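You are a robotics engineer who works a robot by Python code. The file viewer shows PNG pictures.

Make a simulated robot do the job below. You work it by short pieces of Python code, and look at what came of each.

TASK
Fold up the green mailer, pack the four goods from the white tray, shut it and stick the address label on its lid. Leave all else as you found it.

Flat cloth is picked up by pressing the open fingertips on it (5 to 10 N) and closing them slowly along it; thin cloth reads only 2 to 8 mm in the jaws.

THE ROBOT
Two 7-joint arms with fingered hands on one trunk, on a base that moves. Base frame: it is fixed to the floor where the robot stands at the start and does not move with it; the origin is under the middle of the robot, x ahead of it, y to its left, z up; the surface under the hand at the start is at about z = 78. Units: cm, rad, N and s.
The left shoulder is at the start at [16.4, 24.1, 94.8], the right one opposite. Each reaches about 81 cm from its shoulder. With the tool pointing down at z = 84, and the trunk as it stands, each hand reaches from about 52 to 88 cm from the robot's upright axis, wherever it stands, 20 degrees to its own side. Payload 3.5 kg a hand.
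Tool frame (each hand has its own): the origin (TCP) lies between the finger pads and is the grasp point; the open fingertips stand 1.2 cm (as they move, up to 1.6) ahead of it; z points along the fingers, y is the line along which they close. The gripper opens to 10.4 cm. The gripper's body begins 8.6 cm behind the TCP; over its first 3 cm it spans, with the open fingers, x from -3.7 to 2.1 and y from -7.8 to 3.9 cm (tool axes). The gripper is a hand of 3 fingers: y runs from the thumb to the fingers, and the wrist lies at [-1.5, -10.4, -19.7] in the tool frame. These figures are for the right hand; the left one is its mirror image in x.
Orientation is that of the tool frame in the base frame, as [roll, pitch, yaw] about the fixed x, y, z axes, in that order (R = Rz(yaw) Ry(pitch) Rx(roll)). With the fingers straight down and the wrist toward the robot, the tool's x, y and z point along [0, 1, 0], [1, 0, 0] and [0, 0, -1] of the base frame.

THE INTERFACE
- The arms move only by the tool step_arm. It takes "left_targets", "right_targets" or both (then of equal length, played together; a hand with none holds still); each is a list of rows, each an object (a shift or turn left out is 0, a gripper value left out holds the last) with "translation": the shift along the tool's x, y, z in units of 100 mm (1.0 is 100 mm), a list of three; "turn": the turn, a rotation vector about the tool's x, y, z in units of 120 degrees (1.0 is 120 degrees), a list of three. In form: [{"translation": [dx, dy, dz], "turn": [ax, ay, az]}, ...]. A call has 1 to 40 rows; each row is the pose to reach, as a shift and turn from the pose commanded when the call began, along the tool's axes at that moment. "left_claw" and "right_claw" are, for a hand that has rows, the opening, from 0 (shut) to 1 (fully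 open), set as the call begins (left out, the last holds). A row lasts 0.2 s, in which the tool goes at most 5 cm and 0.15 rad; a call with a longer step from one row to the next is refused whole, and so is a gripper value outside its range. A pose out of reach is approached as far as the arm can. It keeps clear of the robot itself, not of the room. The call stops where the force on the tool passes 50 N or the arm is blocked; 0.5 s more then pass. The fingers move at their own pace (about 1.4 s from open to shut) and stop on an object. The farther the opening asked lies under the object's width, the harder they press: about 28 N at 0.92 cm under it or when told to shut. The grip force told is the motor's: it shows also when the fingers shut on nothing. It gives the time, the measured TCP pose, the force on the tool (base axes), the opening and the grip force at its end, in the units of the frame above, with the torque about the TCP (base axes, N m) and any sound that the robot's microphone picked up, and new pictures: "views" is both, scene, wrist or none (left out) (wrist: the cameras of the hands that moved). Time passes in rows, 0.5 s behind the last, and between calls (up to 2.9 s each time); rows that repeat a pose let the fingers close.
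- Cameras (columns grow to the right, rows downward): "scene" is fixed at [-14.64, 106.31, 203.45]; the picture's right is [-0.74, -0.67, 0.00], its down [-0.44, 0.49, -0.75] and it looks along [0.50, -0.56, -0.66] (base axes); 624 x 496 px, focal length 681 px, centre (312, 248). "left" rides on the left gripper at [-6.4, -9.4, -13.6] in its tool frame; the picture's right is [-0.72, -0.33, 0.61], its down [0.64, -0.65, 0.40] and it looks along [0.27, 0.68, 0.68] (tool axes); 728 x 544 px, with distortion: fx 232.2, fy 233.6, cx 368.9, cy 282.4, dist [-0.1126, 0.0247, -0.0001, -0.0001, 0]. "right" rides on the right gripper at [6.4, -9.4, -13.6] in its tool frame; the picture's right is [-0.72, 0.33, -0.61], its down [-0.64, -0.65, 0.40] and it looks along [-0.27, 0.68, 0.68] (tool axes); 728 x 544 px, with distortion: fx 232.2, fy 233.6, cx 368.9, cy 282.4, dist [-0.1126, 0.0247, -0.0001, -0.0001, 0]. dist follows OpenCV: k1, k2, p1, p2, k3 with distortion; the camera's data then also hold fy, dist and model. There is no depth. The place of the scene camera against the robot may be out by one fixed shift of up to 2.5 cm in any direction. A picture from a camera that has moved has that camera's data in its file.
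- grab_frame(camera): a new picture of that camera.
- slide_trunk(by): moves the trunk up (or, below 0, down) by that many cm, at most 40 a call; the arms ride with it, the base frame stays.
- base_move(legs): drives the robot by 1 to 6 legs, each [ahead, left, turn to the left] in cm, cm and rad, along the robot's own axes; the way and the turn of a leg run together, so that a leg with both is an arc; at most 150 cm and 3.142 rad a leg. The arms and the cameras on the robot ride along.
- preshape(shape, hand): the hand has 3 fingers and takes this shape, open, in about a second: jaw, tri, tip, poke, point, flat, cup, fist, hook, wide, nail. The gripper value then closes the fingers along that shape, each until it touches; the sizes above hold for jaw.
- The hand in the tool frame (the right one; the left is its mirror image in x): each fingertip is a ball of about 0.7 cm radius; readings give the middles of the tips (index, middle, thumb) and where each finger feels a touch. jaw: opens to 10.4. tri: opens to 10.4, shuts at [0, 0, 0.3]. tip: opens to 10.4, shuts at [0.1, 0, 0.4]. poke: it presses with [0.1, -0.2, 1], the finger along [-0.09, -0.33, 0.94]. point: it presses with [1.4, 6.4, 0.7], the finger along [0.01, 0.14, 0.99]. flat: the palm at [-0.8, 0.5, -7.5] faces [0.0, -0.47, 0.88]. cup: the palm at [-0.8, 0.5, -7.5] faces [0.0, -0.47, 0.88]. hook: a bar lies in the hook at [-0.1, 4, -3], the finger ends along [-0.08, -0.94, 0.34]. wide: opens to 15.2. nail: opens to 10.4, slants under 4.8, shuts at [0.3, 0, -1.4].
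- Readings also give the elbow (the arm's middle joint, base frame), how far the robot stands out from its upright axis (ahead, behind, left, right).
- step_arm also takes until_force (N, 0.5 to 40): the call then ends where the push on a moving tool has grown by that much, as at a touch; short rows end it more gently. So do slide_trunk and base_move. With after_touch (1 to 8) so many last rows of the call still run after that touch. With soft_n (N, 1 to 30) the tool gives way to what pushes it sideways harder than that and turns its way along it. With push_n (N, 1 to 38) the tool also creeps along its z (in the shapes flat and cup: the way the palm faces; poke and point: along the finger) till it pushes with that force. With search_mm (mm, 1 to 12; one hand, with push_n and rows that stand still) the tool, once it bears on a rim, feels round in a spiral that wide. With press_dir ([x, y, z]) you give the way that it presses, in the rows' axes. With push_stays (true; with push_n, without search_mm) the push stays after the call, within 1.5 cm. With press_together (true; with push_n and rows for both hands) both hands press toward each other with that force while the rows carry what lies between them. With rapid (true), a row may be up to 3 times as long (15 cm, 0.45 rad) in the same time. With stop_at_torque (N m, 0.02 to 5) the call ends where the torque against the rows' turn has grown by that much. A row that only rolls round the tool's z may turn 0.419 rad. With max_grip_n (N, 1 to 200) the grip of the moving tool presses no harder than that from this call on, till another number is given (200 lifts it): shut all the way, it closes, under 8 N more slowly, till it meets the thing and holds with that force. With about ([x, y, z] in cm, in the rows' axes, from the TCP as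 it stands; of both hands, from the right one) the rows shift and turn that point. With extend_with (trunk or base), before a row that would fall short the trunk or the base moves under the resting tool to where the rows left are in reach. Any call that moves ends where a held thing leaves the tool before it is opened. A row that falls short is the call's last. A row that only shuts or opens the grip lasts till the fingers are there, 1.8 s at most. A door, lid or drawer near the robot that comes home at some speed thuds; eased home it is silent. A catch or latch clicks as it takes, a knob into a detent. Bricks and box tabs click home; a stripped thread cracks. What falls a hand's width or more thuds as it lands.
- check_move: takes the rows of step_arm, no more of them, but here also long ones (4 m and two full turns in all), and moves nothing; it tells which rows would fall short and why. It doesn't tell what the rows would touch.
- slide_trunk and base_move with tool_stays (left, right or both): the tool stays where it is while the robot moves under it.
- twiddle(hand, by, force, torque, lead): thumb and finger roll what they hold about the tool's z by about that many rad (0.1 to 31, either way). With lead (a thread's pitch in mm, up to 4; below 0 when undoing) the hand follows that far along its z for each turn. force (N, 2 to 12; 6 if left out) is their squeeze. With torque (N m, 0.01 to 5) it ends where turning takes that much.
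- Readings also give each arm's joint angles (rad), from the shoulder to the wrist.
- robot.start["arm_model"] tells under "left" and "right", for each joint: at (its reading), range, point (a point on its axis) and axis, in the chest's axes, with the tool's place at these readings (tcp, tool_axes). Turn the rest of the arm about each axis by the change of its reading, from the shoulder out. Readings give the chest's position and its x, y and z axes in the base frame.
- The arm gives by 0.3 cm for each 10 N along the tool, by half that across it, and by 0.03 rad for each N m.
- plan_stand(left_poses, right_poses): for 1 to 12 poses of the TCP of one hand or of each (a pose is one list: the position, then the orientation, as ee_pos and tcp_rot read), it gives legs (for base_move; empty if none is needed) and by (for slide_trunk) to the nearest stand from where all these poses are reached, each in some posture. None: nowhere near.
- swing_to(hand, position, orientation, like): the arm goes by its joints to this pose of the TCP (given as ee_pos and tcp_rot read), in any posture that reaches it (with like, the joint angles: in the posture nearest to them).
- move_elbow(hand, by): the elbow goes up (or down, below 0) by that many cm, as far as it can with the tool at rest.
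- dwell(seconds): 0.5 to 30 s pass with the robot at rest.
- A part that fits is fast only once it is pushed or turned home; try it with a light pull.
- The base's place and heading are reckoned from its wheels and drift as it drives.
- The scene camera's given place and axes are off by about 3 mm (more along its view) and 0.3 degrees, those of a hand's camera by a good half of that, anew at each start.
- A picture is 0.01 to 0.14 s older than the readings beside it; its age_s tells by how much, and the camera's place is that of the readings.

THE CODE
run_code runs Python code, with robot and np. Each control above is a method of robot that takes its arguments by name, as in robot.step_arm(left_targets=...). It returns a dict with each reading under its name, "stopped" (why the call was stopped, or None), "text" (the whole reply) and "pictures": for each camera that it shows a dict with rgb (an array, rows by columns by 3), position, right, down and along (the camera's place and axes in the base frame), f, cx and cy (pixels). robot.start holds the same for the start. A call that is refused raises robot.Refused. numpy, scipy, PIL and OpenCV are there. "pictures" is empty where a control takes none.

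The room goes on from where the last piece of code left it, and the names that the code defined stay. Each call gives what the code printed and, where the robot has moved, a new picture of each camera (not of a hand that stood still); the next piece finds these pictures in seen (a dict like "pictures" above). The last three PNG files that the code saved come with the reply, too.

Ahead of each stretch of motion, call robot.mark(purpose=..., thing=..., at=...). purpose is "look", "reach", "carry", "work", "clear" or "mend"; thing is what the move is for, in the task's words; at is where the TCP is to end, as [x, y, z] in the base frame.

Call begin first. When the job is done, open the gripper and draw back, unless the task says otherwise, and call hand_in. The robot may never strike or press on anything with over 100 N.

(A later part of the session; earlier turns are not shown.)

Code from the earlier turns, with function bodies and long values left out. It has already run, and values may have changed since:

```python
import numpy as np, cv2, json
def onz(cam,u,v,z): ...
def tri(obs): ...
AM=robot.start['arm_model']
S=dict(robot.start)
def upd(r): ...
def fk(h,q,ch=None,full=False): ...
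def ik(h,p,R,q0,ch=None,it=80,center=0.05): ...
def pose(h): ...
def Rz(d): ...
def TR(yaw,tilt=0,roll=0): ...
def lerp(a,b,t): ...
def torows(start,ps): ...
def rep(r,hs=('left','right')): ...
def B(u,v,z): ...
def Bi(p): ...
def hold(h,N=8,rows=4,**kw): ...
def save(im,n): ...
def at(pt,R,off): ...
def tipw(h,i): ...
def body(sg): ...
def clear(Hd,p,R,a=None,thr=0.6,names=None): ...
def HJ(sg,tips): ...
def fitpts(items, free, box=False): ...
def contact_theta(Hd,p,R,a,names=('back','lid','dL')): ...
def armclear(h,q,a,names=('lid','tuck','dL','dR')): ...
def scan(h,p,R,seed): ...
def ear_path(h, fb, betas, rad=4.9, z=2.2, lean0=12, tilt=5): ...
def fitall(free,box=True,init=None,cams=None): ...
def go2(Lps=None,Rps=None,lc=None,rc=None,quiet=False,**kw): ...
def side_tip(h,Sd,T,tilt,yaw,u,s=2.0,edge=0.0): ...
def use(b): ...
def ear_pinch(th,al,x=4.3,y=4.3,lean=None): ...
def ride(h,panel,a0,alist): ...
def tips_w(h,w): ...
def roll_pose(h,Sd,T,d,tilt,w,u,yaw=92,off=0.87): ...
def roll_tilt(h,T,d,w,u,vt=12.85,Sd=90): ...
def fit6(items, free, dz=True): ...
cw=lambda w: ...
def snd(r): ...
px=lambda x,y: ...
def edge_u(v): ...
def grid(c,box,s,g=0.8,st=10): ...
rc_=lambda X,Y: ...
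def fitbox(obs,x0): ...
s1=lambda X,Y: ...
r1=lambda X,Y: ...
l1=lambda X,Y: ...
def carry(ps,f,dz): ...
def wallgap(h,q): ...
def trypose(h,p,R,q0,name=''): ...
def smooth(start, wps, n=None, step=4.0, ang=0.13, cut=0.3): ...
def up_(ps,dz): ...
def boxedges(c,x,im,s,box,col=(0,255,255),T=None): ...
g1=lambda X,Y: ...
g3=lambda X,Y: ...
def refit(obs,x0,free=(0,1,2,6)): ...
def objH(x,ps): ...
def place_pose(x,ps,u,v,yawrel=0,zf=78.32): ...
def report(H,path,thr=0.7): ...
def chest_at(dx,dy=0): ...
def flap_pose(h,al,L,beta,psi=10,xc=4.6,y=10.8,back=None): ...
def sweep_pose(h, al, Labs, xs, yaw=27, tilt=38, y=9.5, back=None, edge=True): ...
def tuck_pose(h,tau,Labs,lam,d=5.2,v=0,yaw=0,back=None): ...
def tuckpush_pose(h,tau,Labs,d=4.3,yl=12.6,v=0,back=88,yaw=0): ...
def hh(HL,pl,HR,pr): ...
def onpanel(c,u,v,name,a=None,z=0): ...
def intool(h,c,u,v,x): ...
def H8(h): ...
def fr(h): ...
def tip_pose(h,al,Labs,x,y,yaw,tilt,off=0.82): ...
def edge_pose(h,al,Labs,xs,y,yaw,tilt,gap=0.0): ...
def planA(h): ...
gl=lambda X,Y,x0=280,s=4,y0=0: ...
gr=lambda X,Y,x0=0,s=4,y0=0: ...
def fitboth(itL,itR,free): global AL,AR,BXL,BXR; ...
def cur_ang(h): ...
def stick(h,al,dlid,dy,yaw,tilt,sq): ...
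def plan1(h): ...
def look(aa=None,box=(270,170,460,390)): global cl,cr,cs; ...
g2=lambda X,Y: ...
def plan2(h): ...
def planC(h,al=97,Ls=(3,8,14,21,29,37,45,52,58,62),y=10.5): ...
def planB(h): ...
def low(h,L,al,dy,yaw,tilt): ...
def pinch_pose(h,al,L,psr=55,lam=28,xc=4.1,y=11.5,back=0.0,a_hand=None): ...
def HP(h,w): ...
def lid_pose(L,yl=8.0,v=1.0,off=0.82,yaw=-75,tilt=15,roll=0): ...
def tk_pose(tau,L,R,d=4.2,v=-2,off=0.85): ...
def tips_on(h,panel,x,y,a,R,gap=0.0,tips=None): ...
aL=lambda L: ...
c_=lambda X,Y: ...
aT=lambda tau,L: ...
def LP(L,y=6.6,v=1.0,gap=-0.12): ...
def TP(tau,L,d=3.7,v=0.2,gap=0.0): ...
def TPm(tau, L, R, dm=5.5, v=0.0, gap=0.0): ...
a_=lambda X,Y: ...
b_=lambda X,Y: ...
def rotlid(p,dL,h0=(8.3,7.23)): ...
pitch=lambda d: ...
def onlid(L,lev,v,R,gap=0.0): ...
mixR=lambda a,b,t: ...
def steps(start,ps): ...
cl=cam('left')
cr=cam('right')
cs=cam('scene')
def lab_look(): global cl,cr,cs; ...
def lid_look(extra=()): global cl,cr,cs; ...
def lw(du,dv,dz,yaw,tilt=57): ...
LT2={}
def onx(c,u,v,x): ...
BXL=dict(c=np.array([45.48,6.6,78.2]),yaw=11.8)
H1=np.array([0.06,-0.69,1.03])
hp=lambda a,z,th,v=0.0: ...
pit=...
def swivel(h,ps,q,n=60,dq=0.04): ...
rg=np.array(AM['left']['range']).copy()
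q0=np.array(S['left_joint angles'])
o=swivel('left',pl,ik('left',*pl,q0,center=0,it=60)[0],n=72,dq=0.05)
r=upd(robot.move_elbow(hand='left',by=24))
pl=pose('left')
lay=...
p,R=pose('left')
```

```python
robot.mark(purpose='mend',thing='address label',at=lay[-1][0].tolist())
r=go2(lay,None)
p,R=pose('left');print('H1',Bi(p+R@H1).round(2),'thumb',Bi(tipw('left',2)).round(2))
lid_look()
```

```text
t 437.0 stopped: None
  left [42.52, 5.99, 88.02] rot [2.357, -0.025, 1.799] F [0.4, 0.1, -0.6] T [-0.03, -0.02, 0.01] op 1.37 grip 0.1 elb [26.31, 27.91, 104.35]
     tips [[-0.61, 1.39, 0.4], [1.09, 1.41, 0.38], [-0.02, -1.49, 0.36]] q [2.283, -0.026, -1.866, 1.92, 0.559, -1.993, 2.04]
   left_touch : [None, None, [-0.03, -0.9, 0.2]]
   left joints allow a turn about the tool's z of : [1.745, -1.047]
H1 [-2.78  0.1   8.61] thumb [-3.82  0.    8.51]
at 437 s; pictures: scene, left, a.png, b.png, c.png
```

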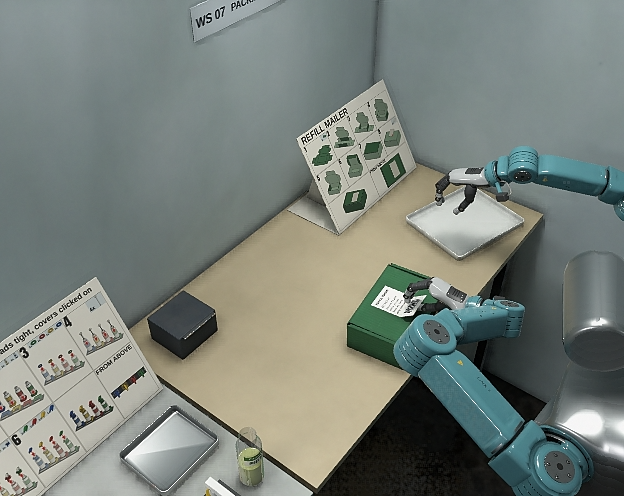

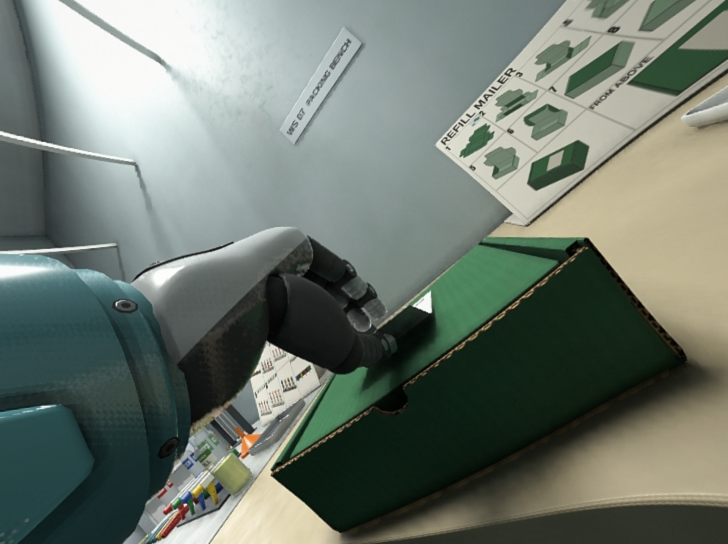

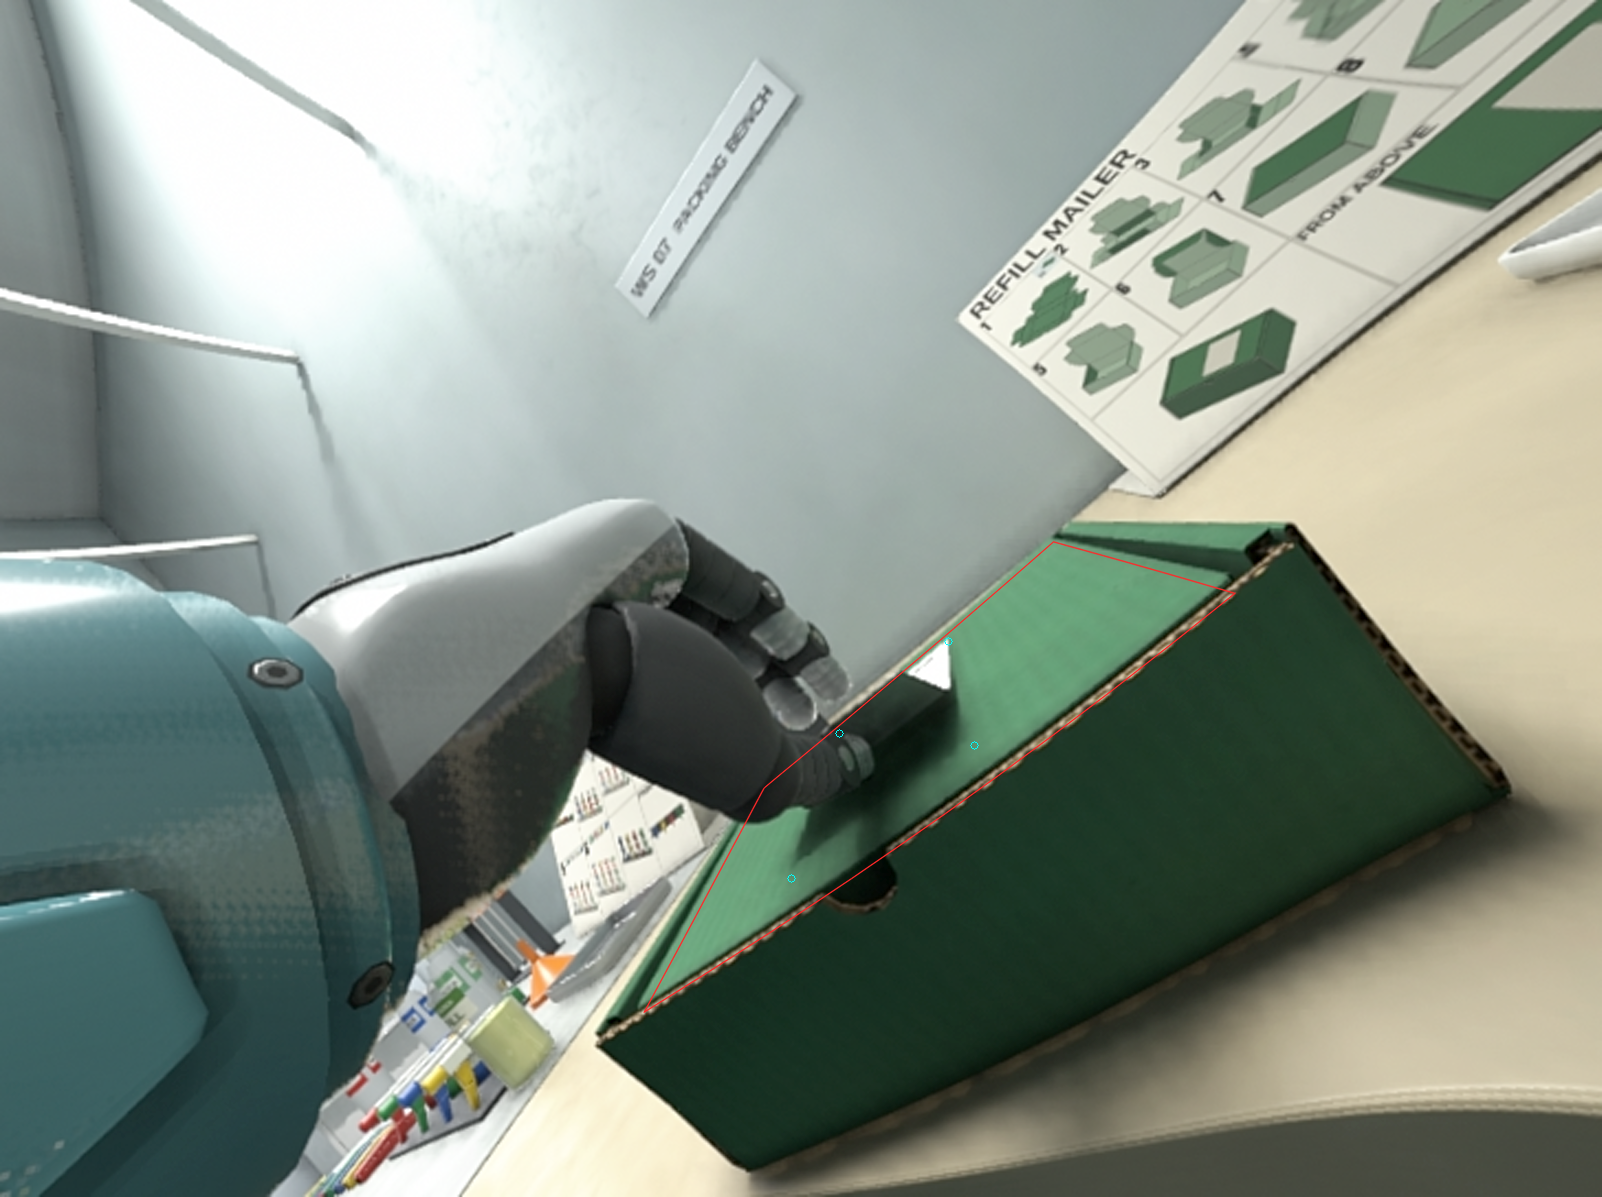

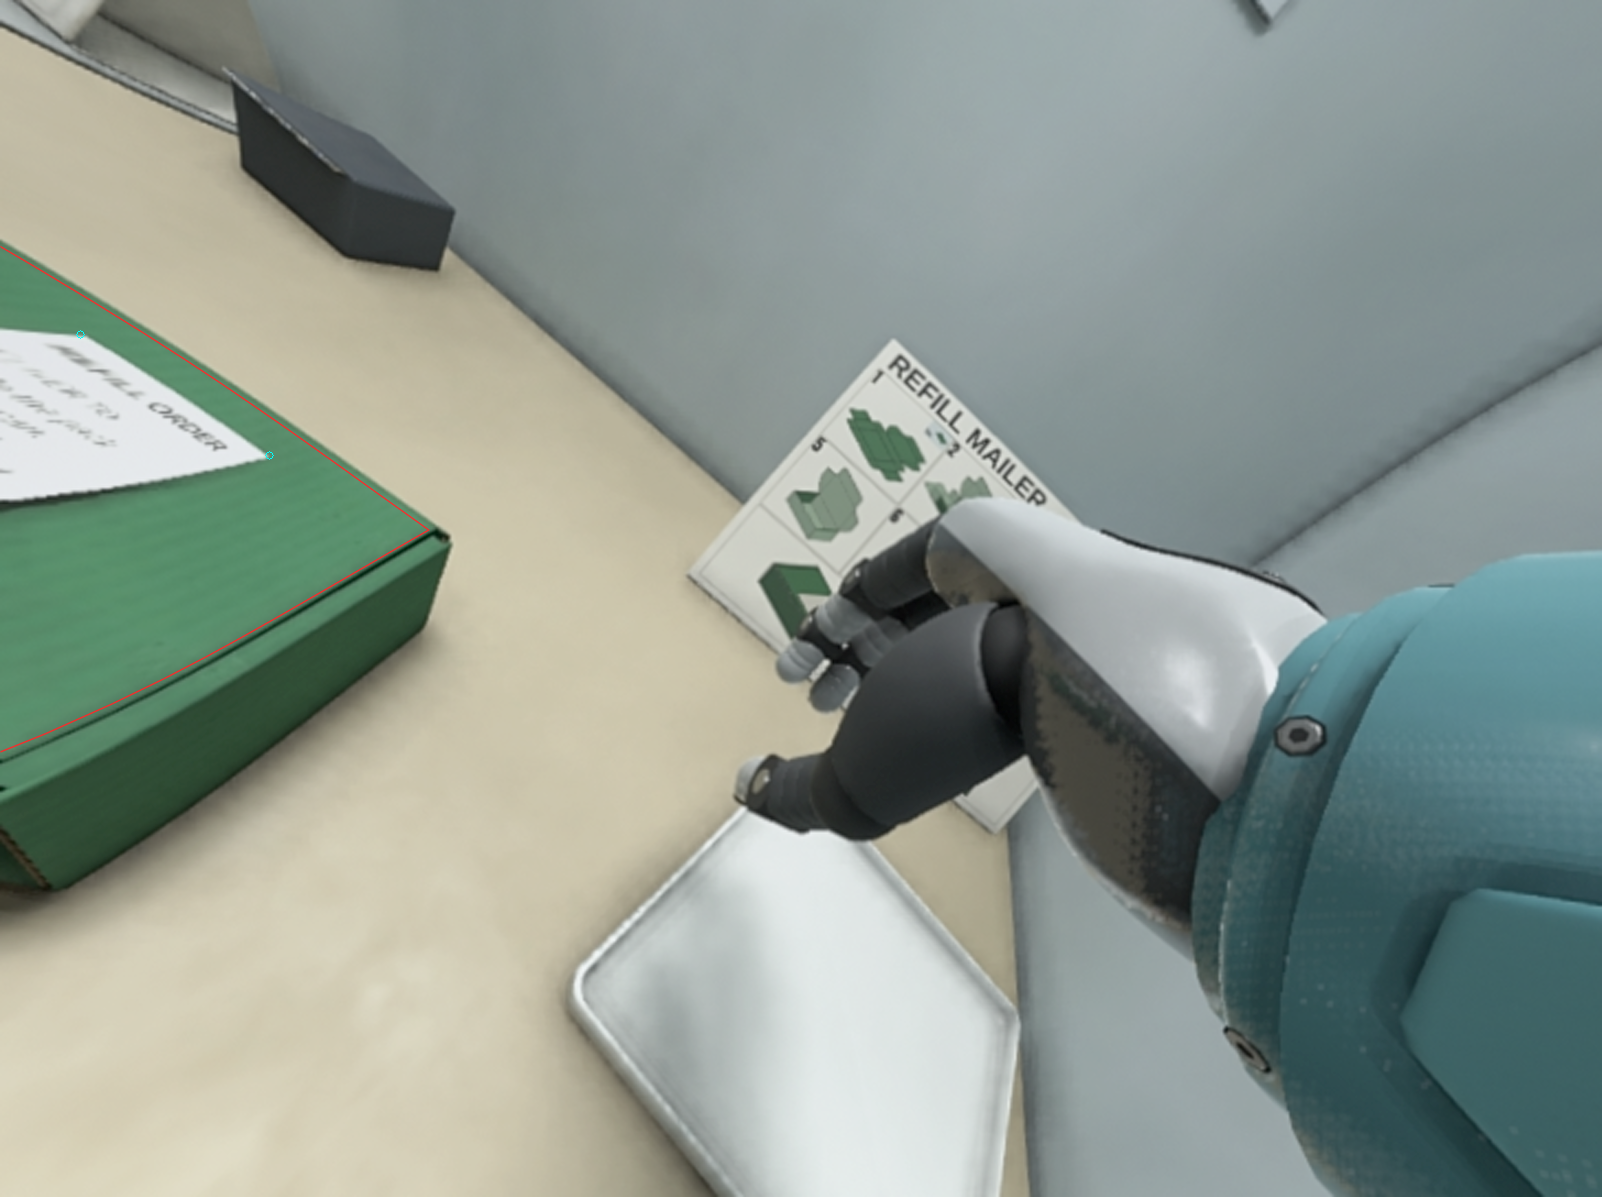

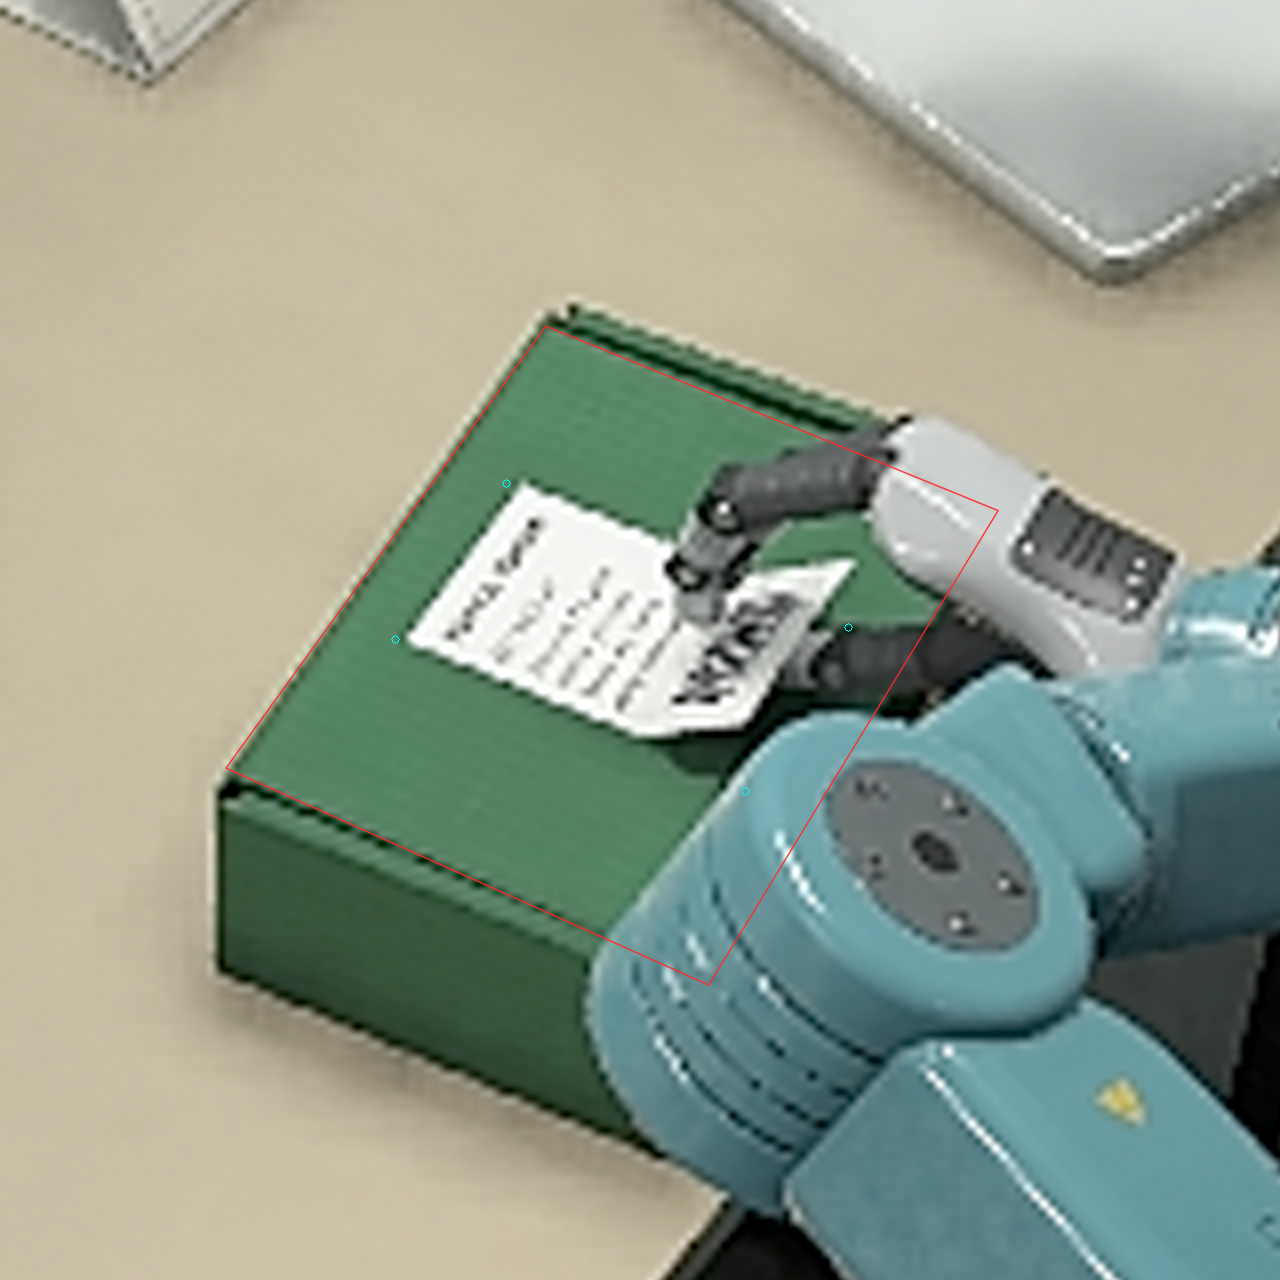

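```python
use(BXL);pl=pose('left');pr=pose('right')
print('kink',Bi(onz(cs,320+645/8-.5,225+738/8-.5,85.4)).round(2),'FL',Bi(onz(cs,320+406/8-.5,225+641/8-.5,85.5)).round(2),'FR',Bi(onz(cs,320+524/8-.5,225+483/8-.5,85.5)).round(2))
HL=HP('left',2.9);HR=HP('right',4.5);tt=np.array(S['right_fingertips']);plo=up_(pl,-0.45)
for yw,tl,rl,u,v in((25,6,10,0.9,-1.8),(25,8,18,0.9,-2.0),(30,8,20,0.6,-2.2),(22,10,25,0.6,-2.2),(30,10,25,0.3,-2.4)):
    R=TR(yw,tl,rl);ps=at(B(u,v,7.9),R,tt[2])
    print(yw,tl,rl,'tips',[Bi(ps[0]+R@t).round(1) for t in tt],'gap',round(hh(HL,plo,HR,ps),1),ik('right',*ps,S['right_joint angles'],center=0)[0].round(2))
```

```text
kink [-1.83  3.68  7.2 ] FL [5.95 3.75 7.3 ] FR [ 5.78 -4.07  7.3 ]
25 6 10 tips [array([ 5.2, -0.1,  8.4]), array([ 5.6, -1.8,  8.1]), array([ 0.9, -1.8,  7.9])] gap 0.6 [ 2.43  0.42 -1.94  1.57 -1.56  0.73 -2.28]
25 8 18 tips [array([ 5.2, -0.3,  8.6]), array([ 5.6, -2. ,  8.1]), array([ 0.9, -2. ,  7.9])] gap 1.2 [ 2.38  0.49 -1.91  1.58 -1.49  0.63 -2.34]
30 8 20 tips [array([ 4.7, -0.2,  8.6]), array([ 5.3, -1.8,  8.1]), array([ 0.6, -2.2,  7.9])] gap 1.4 [ 2.32  0.52 -1.86  1.54 -1.34  0.63 -2.57]
22 10 25 tips [array([ 5. , -0.8,  8.8]), array([ 5.3, -2.4,  8.2]), array([ 0.6, -2.2,  7.9])] gap 1.4 [ 2.36  0.56 -1.92  1.64 -1.51  0.53 -2.26]
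30 10 25 tips [array([ 4.4, -0.4,  8.8]), array([ 5. , -1.9,  8.2]), array([ 0.3, -2.4,  7.9])] gap 1.6 [ 2.28  0.57 -1.83  1.56 -1.27  0.57 -2.64]
at 437 s; pictures: none, as the robot has not moved
```

```python
RS=TR(26,9,20);rp=lambda u,v,z,R=None:at(B(u,v,z),RS if R is None else R,tt[2])
Rps=smooth(pr,[rp(2.0,-11,14.5,lerp(pr,rp(0,0,0),0.8)[1]),rp(0.9,-3.2,10.6),rp(0.7,-2.0,9.1)],n=12)
Lps=[up_(pl,-0.4*min(1,(i+1)/4)) for i in range(12)]
dn=[rp(0.7,-2.0,z) for z in (8.6,8.2,7.9,7.6,7.3)]
print(steps(pr,Rps),[round(float(hh(HL,a,HR,b)),1) for a,b in zip(Lps,Rps)],[c for c in [clear(HR,*b,thr=1.0) for b in Rps] if c])
ck=robot.check_move(left_targets=torows(pl,Lps+[Lps[-1]]*5),right_targets=torows(pr,Rps+dn))['text'];print(ck[:160]);assert ck.startswith('every row')
robot.mark(purpose='mend',thing='address label',at=dn[2][0].tolist())
r=go2(Lps,Rps)
robot.mark(purpose='work',thing='address label',at=dn[2][0].tolist())
r=go2(None,dn,until_force=5,quiet=True)
r=hold('right',10,rows=5,press_dir=(pose('right')[1].T@[0,0,-1]).tolist());rep(r,['left'])
print([Bi(tipw('right',i)).round(2) for i in range(3)],Bi(tipw('left',2)).round(2))
lid_look()
```

```text
(np.float64(2.79), 0.053) [19.7, 19.0, 18.0, 16.6, 15.1, 12.6, 10.2, 7.8, 5.5, 3.2, 1.7, 1.2] []
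every row is in reach
left fingertips at the last pose, as now bent (base frame): [[43.9, 5.6, 88.3], [43.5, 7.3, 88.3], [41.7, 5.8, 86.3]]
right fingertips at 
t 439.9 stopped: None
  left [42.52, 5.86, 87.59] rot [2.357, -0.025, 1.799] F [0.6, -1.2, 1.0] T [-0.05, -0.03, 0.0] op 1.67 grip 0.0 elb [26.36, 28.49, 103.72]
     tips [[-0.61, 1.39, 0.4], [1.09, 1.41, 0.38], [-0.08, -1.51, 0.19]] q [2.248, -0.023, -1.855, 1.916, 0.524, -2.007, 2.021]
  right [48.8, 5.66, 87.85] rot [2.98, -0.346, 2.087] F [0.3, -0.6, 0.9] T [0.01, -0.01, 0.01] op 2.86 grip 0.1 elb [22.73, -28.7, 106.09]
     tips [[0.61, 2.31, 0.39], [-1.15, 2.25, 0.33], [-0.01, -2.32, 0.26]] q [2.372, 0.513, -1.895, 1.566, -1.407, 0.613, -2.435]
   left_touch : [None, None, [0.01, -0.93, 0.07]]
   left joints allow a turn about the tool's z of : [1.745, -0.873]
   right joints allow a turn about the tool's z of : [1.92, -0.175]
t 442.5 stopped: None
  right [48.54, 5.77, 87.04] rot [2.971, -0.35, 2.08] F [-0.7, -1.8, 9.2] T [-0.14, 0.21, 0.05] op 3.12 grip 0.0 elb [23.01, -28.89, 105.79]
     tips [[0.61, 2.31, 0.39], [-1.15, 2.25, 0.33], [0.01, -2.31, 0.3]] q [2.367, 0.517, -1.915, 1.59, -1.459, 0.581, -2.377]
   left_mean force : [1.01, -0.12, -0.73]
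   left_touch : [None, None, [0.0, -0.74, 0.16]]
   right_mean force : [-0.89, -1.95, 8.07]
   right_still pressing with : 10
   right_touch : [None, None, [-0.45, -2.52, 1.14]]
   right joints allow a turn about the tool's z of : [2.094, -0.349]
t 442.5 stopped: None
  left [42.49, 5.84, 87.59] rot [2.357, -0.025, 1.799] F [1.7, 0.1, -0.7] T [0.01, -0.03, 0.01] op 1.58 grip 0.2 elb [26.36, 28.49, 103.72]
     tips [[-0.61, 1.39, 0.4], [1.09, 1.41, 0.38], [0.0, -1.49, 0.3]] q [2.246, -0.023, -1.857, 1.915, 0.524, -2.007, 2.021]
   left_mean force : [1.01, -0.12, -0.73]
   left_touch : [None, None, [0.0, -0.74, 0.16]]
   right_mean force : [-0.89, -1.95, 8.07]
   right_still pressing with : 10
   right_touch : [None, None, [-0.45, -2.52, 1.14]]
   right joints allow a turn about the tool's z of : [2.094, -0.349]
[array([ 4.89, -0.19,  9.06]), array([ 5.32, -1.81,  8.5 ]), array([ 0.63, -1.87,  8.2 ])] [-3.93 -0.12  8.13]
at 443 s; pictures: scene, right, left, a.png, b.png, c.png
```

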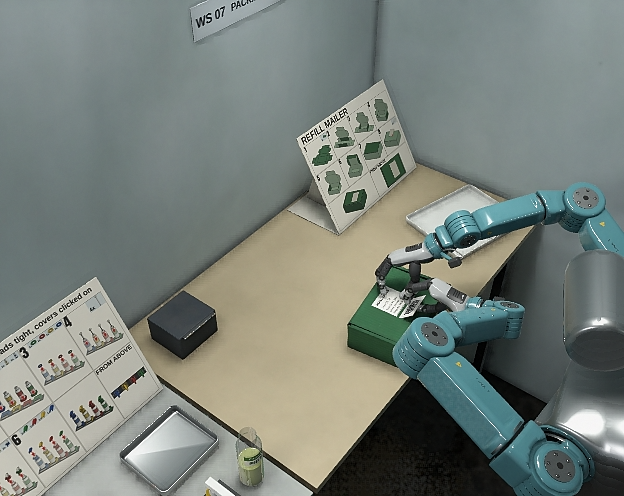

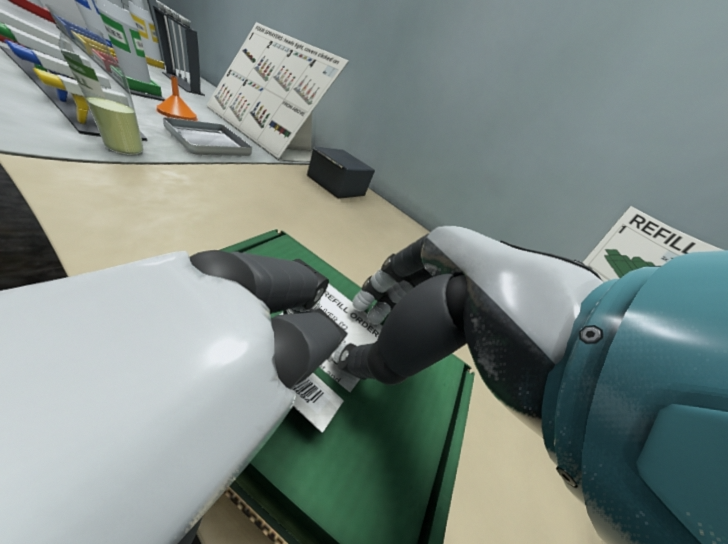

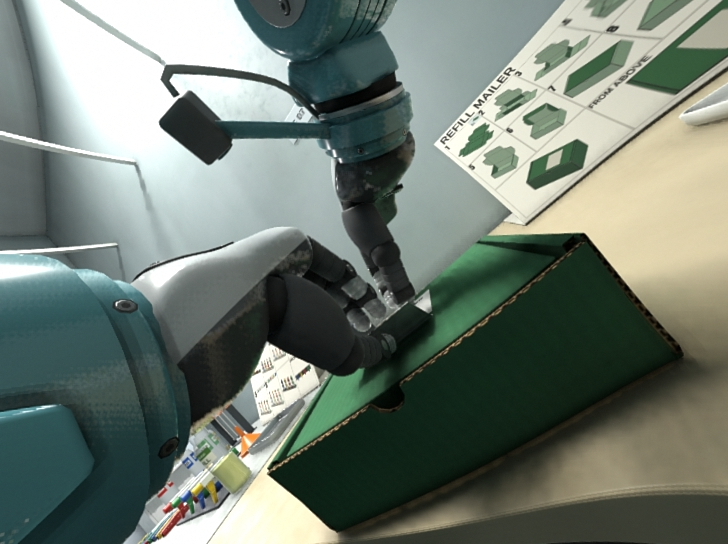

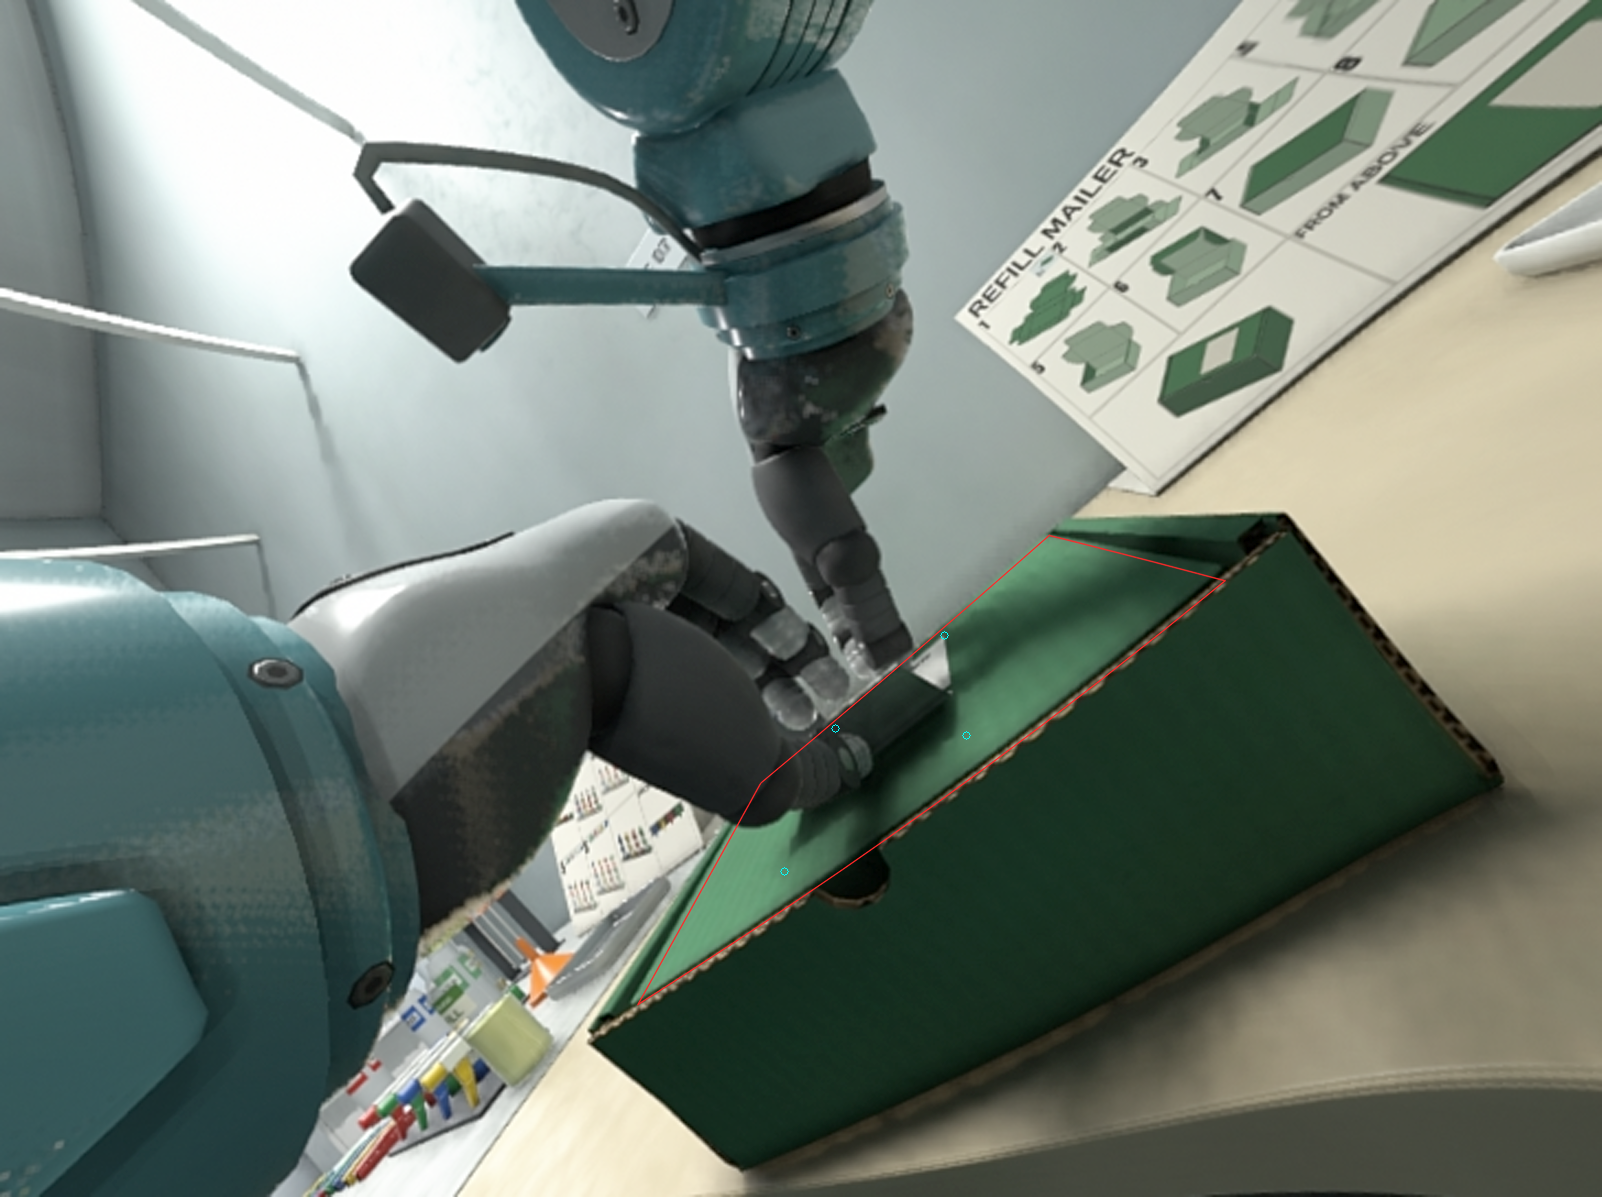

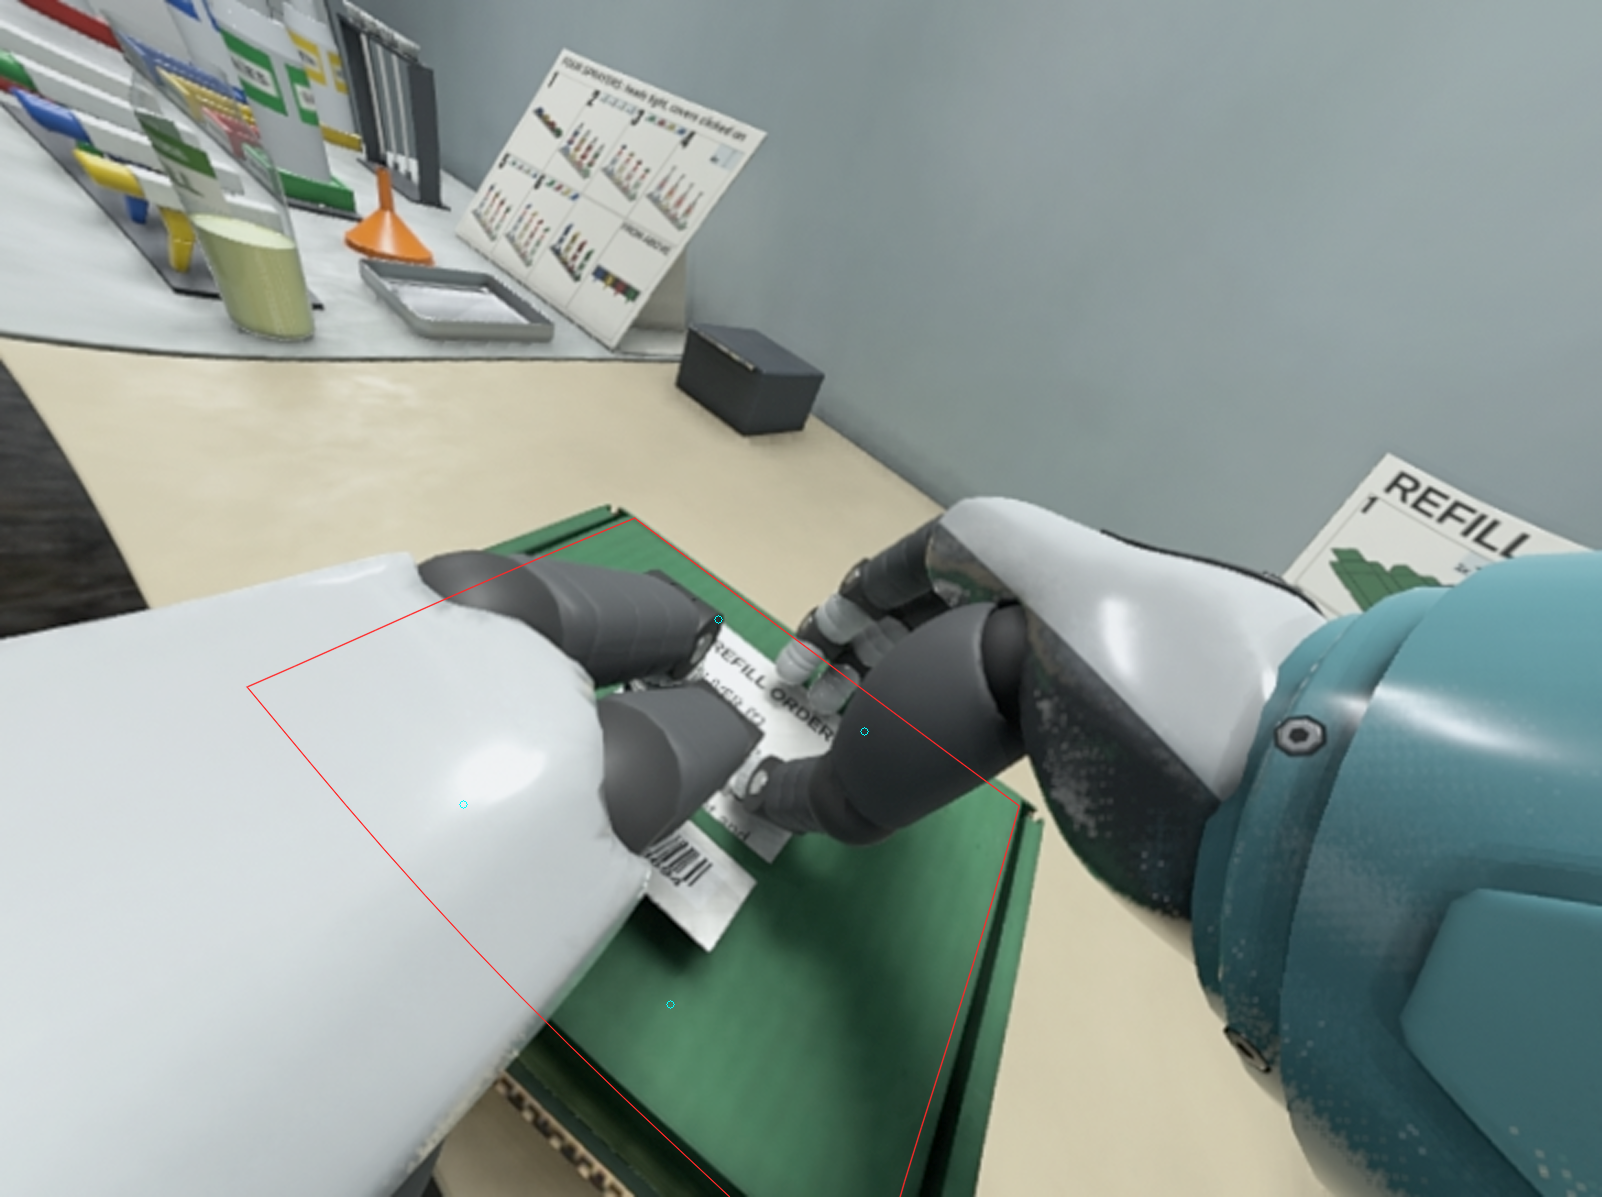

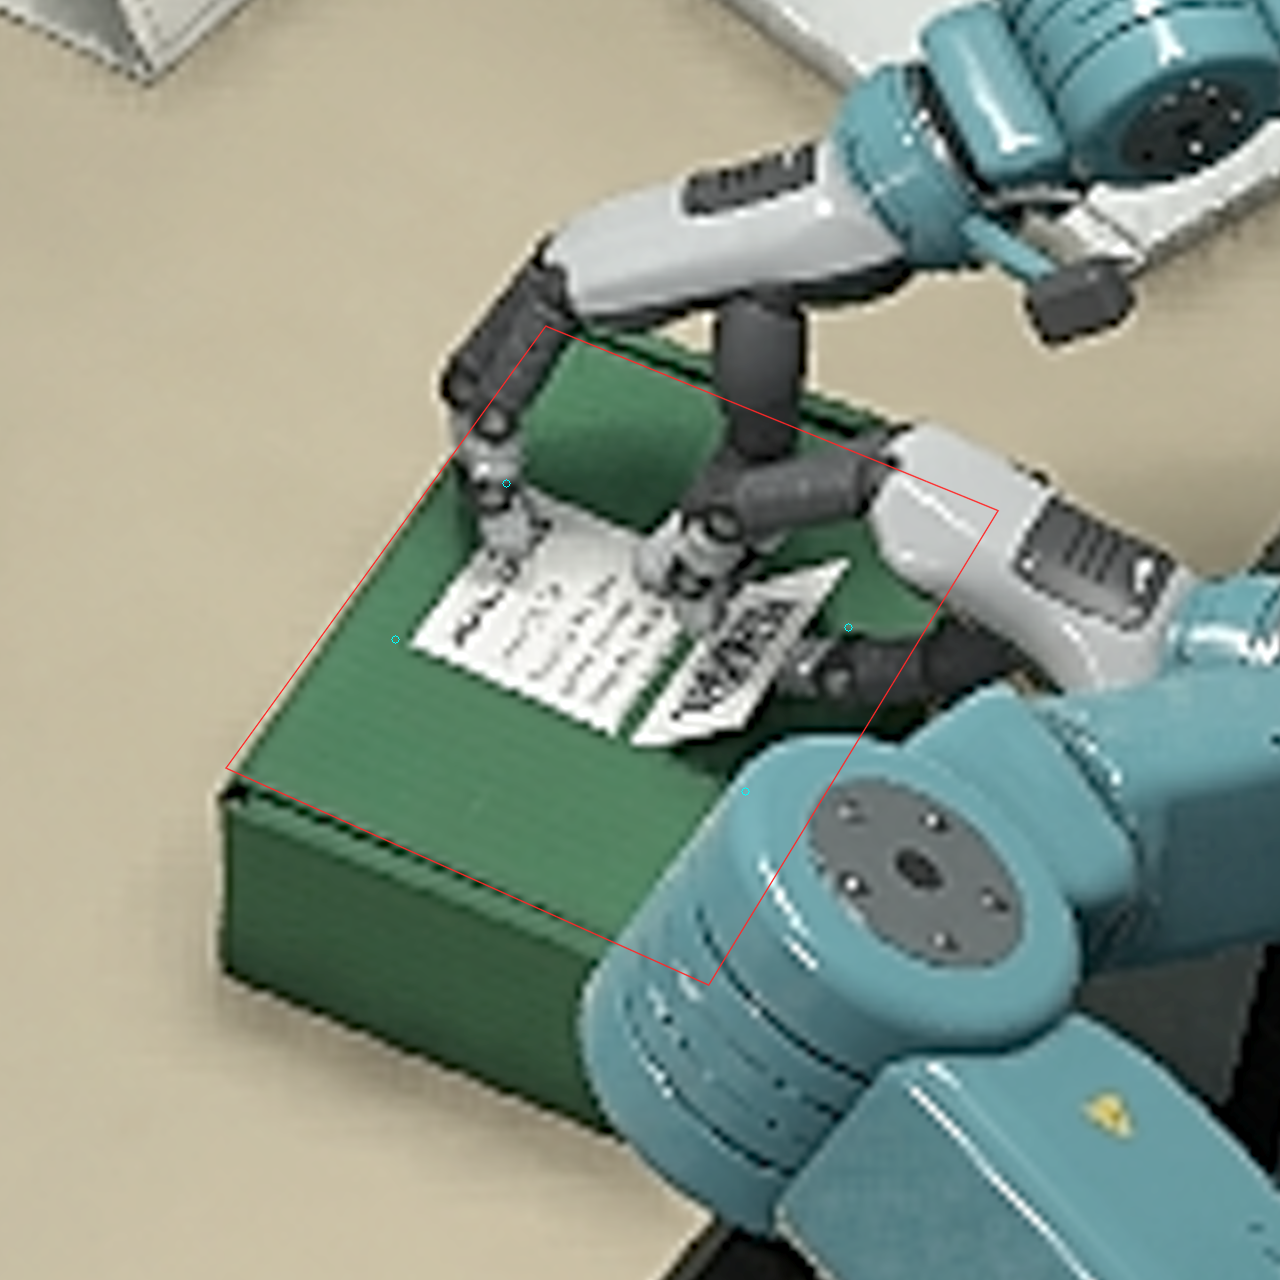

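```python
sc_=lambda X,Y:(320+X/8-.5,225+Y/8-.5);h_=lambda X,Y:(X/2.2-.5,Y/2.2-.5)
NR=tri([(cr,*h_(710,952)),(cl,*h_(905,668)),(cs,*sc_(850,560))]);K=tri([(cr,*h_(756,880)),(cl,*h_(948,695))])
print('NR',Bi(NR[0]).round(2),np.round(NR[1],2),'near strip visible end',Bi(K[0]).round(2),np.round(K[1],2),'len',np.linalg.norm(NR[0]-K[0]).round(2))
for z in (85.3,85.5):
    print(z,'far part end R',Bi(onz(cr,*h_(772,862),z)).round(2),'near end R',Bi(onz(cr,*h_(756,880),z)).round(2),'L',Bi(onz(cs,*sc_(618,735),z)).round(2),Bi(onz(cs,*sc_(632,745),z)).round(2),'FL',Bi(onz(cs,*sc_(410,648),z)).round(2))
save(grid(cr,(280,270,410,440),8,g=0.8),'a.png');save(grid(cl,(350,270,460,380),10,g=0.6),'b.png');save(grid(cs,(360,275,440,330),16,g=0.9),'c.png')
```

```text
NR [-4.68 -3.79  9.47] [0.21 0.11 0.19] near strip visible end [-1.3  -3.59  7.02] [0.13 0.13] len 4.18
85.3 far part end R [-0.53 -3.79  7.1 ] near end R [-1.3  -3.72  7.1 ] L [-1.07  3.88  7.1 ] [-1.59  4.04  7.1 ] FL [5.79 3.78 7.1 ]
85.5 far part end R [-0.64 -3.78  7.3 ] near end R [-1.4  -3.71  7.3 ] L [-1.13  4.06  7.3 ] [-1.65  4.21  7.3 ] FL [5.72 3.95 7.3 ]
at 443 s; pictures: a.png, b.png, c.png
```

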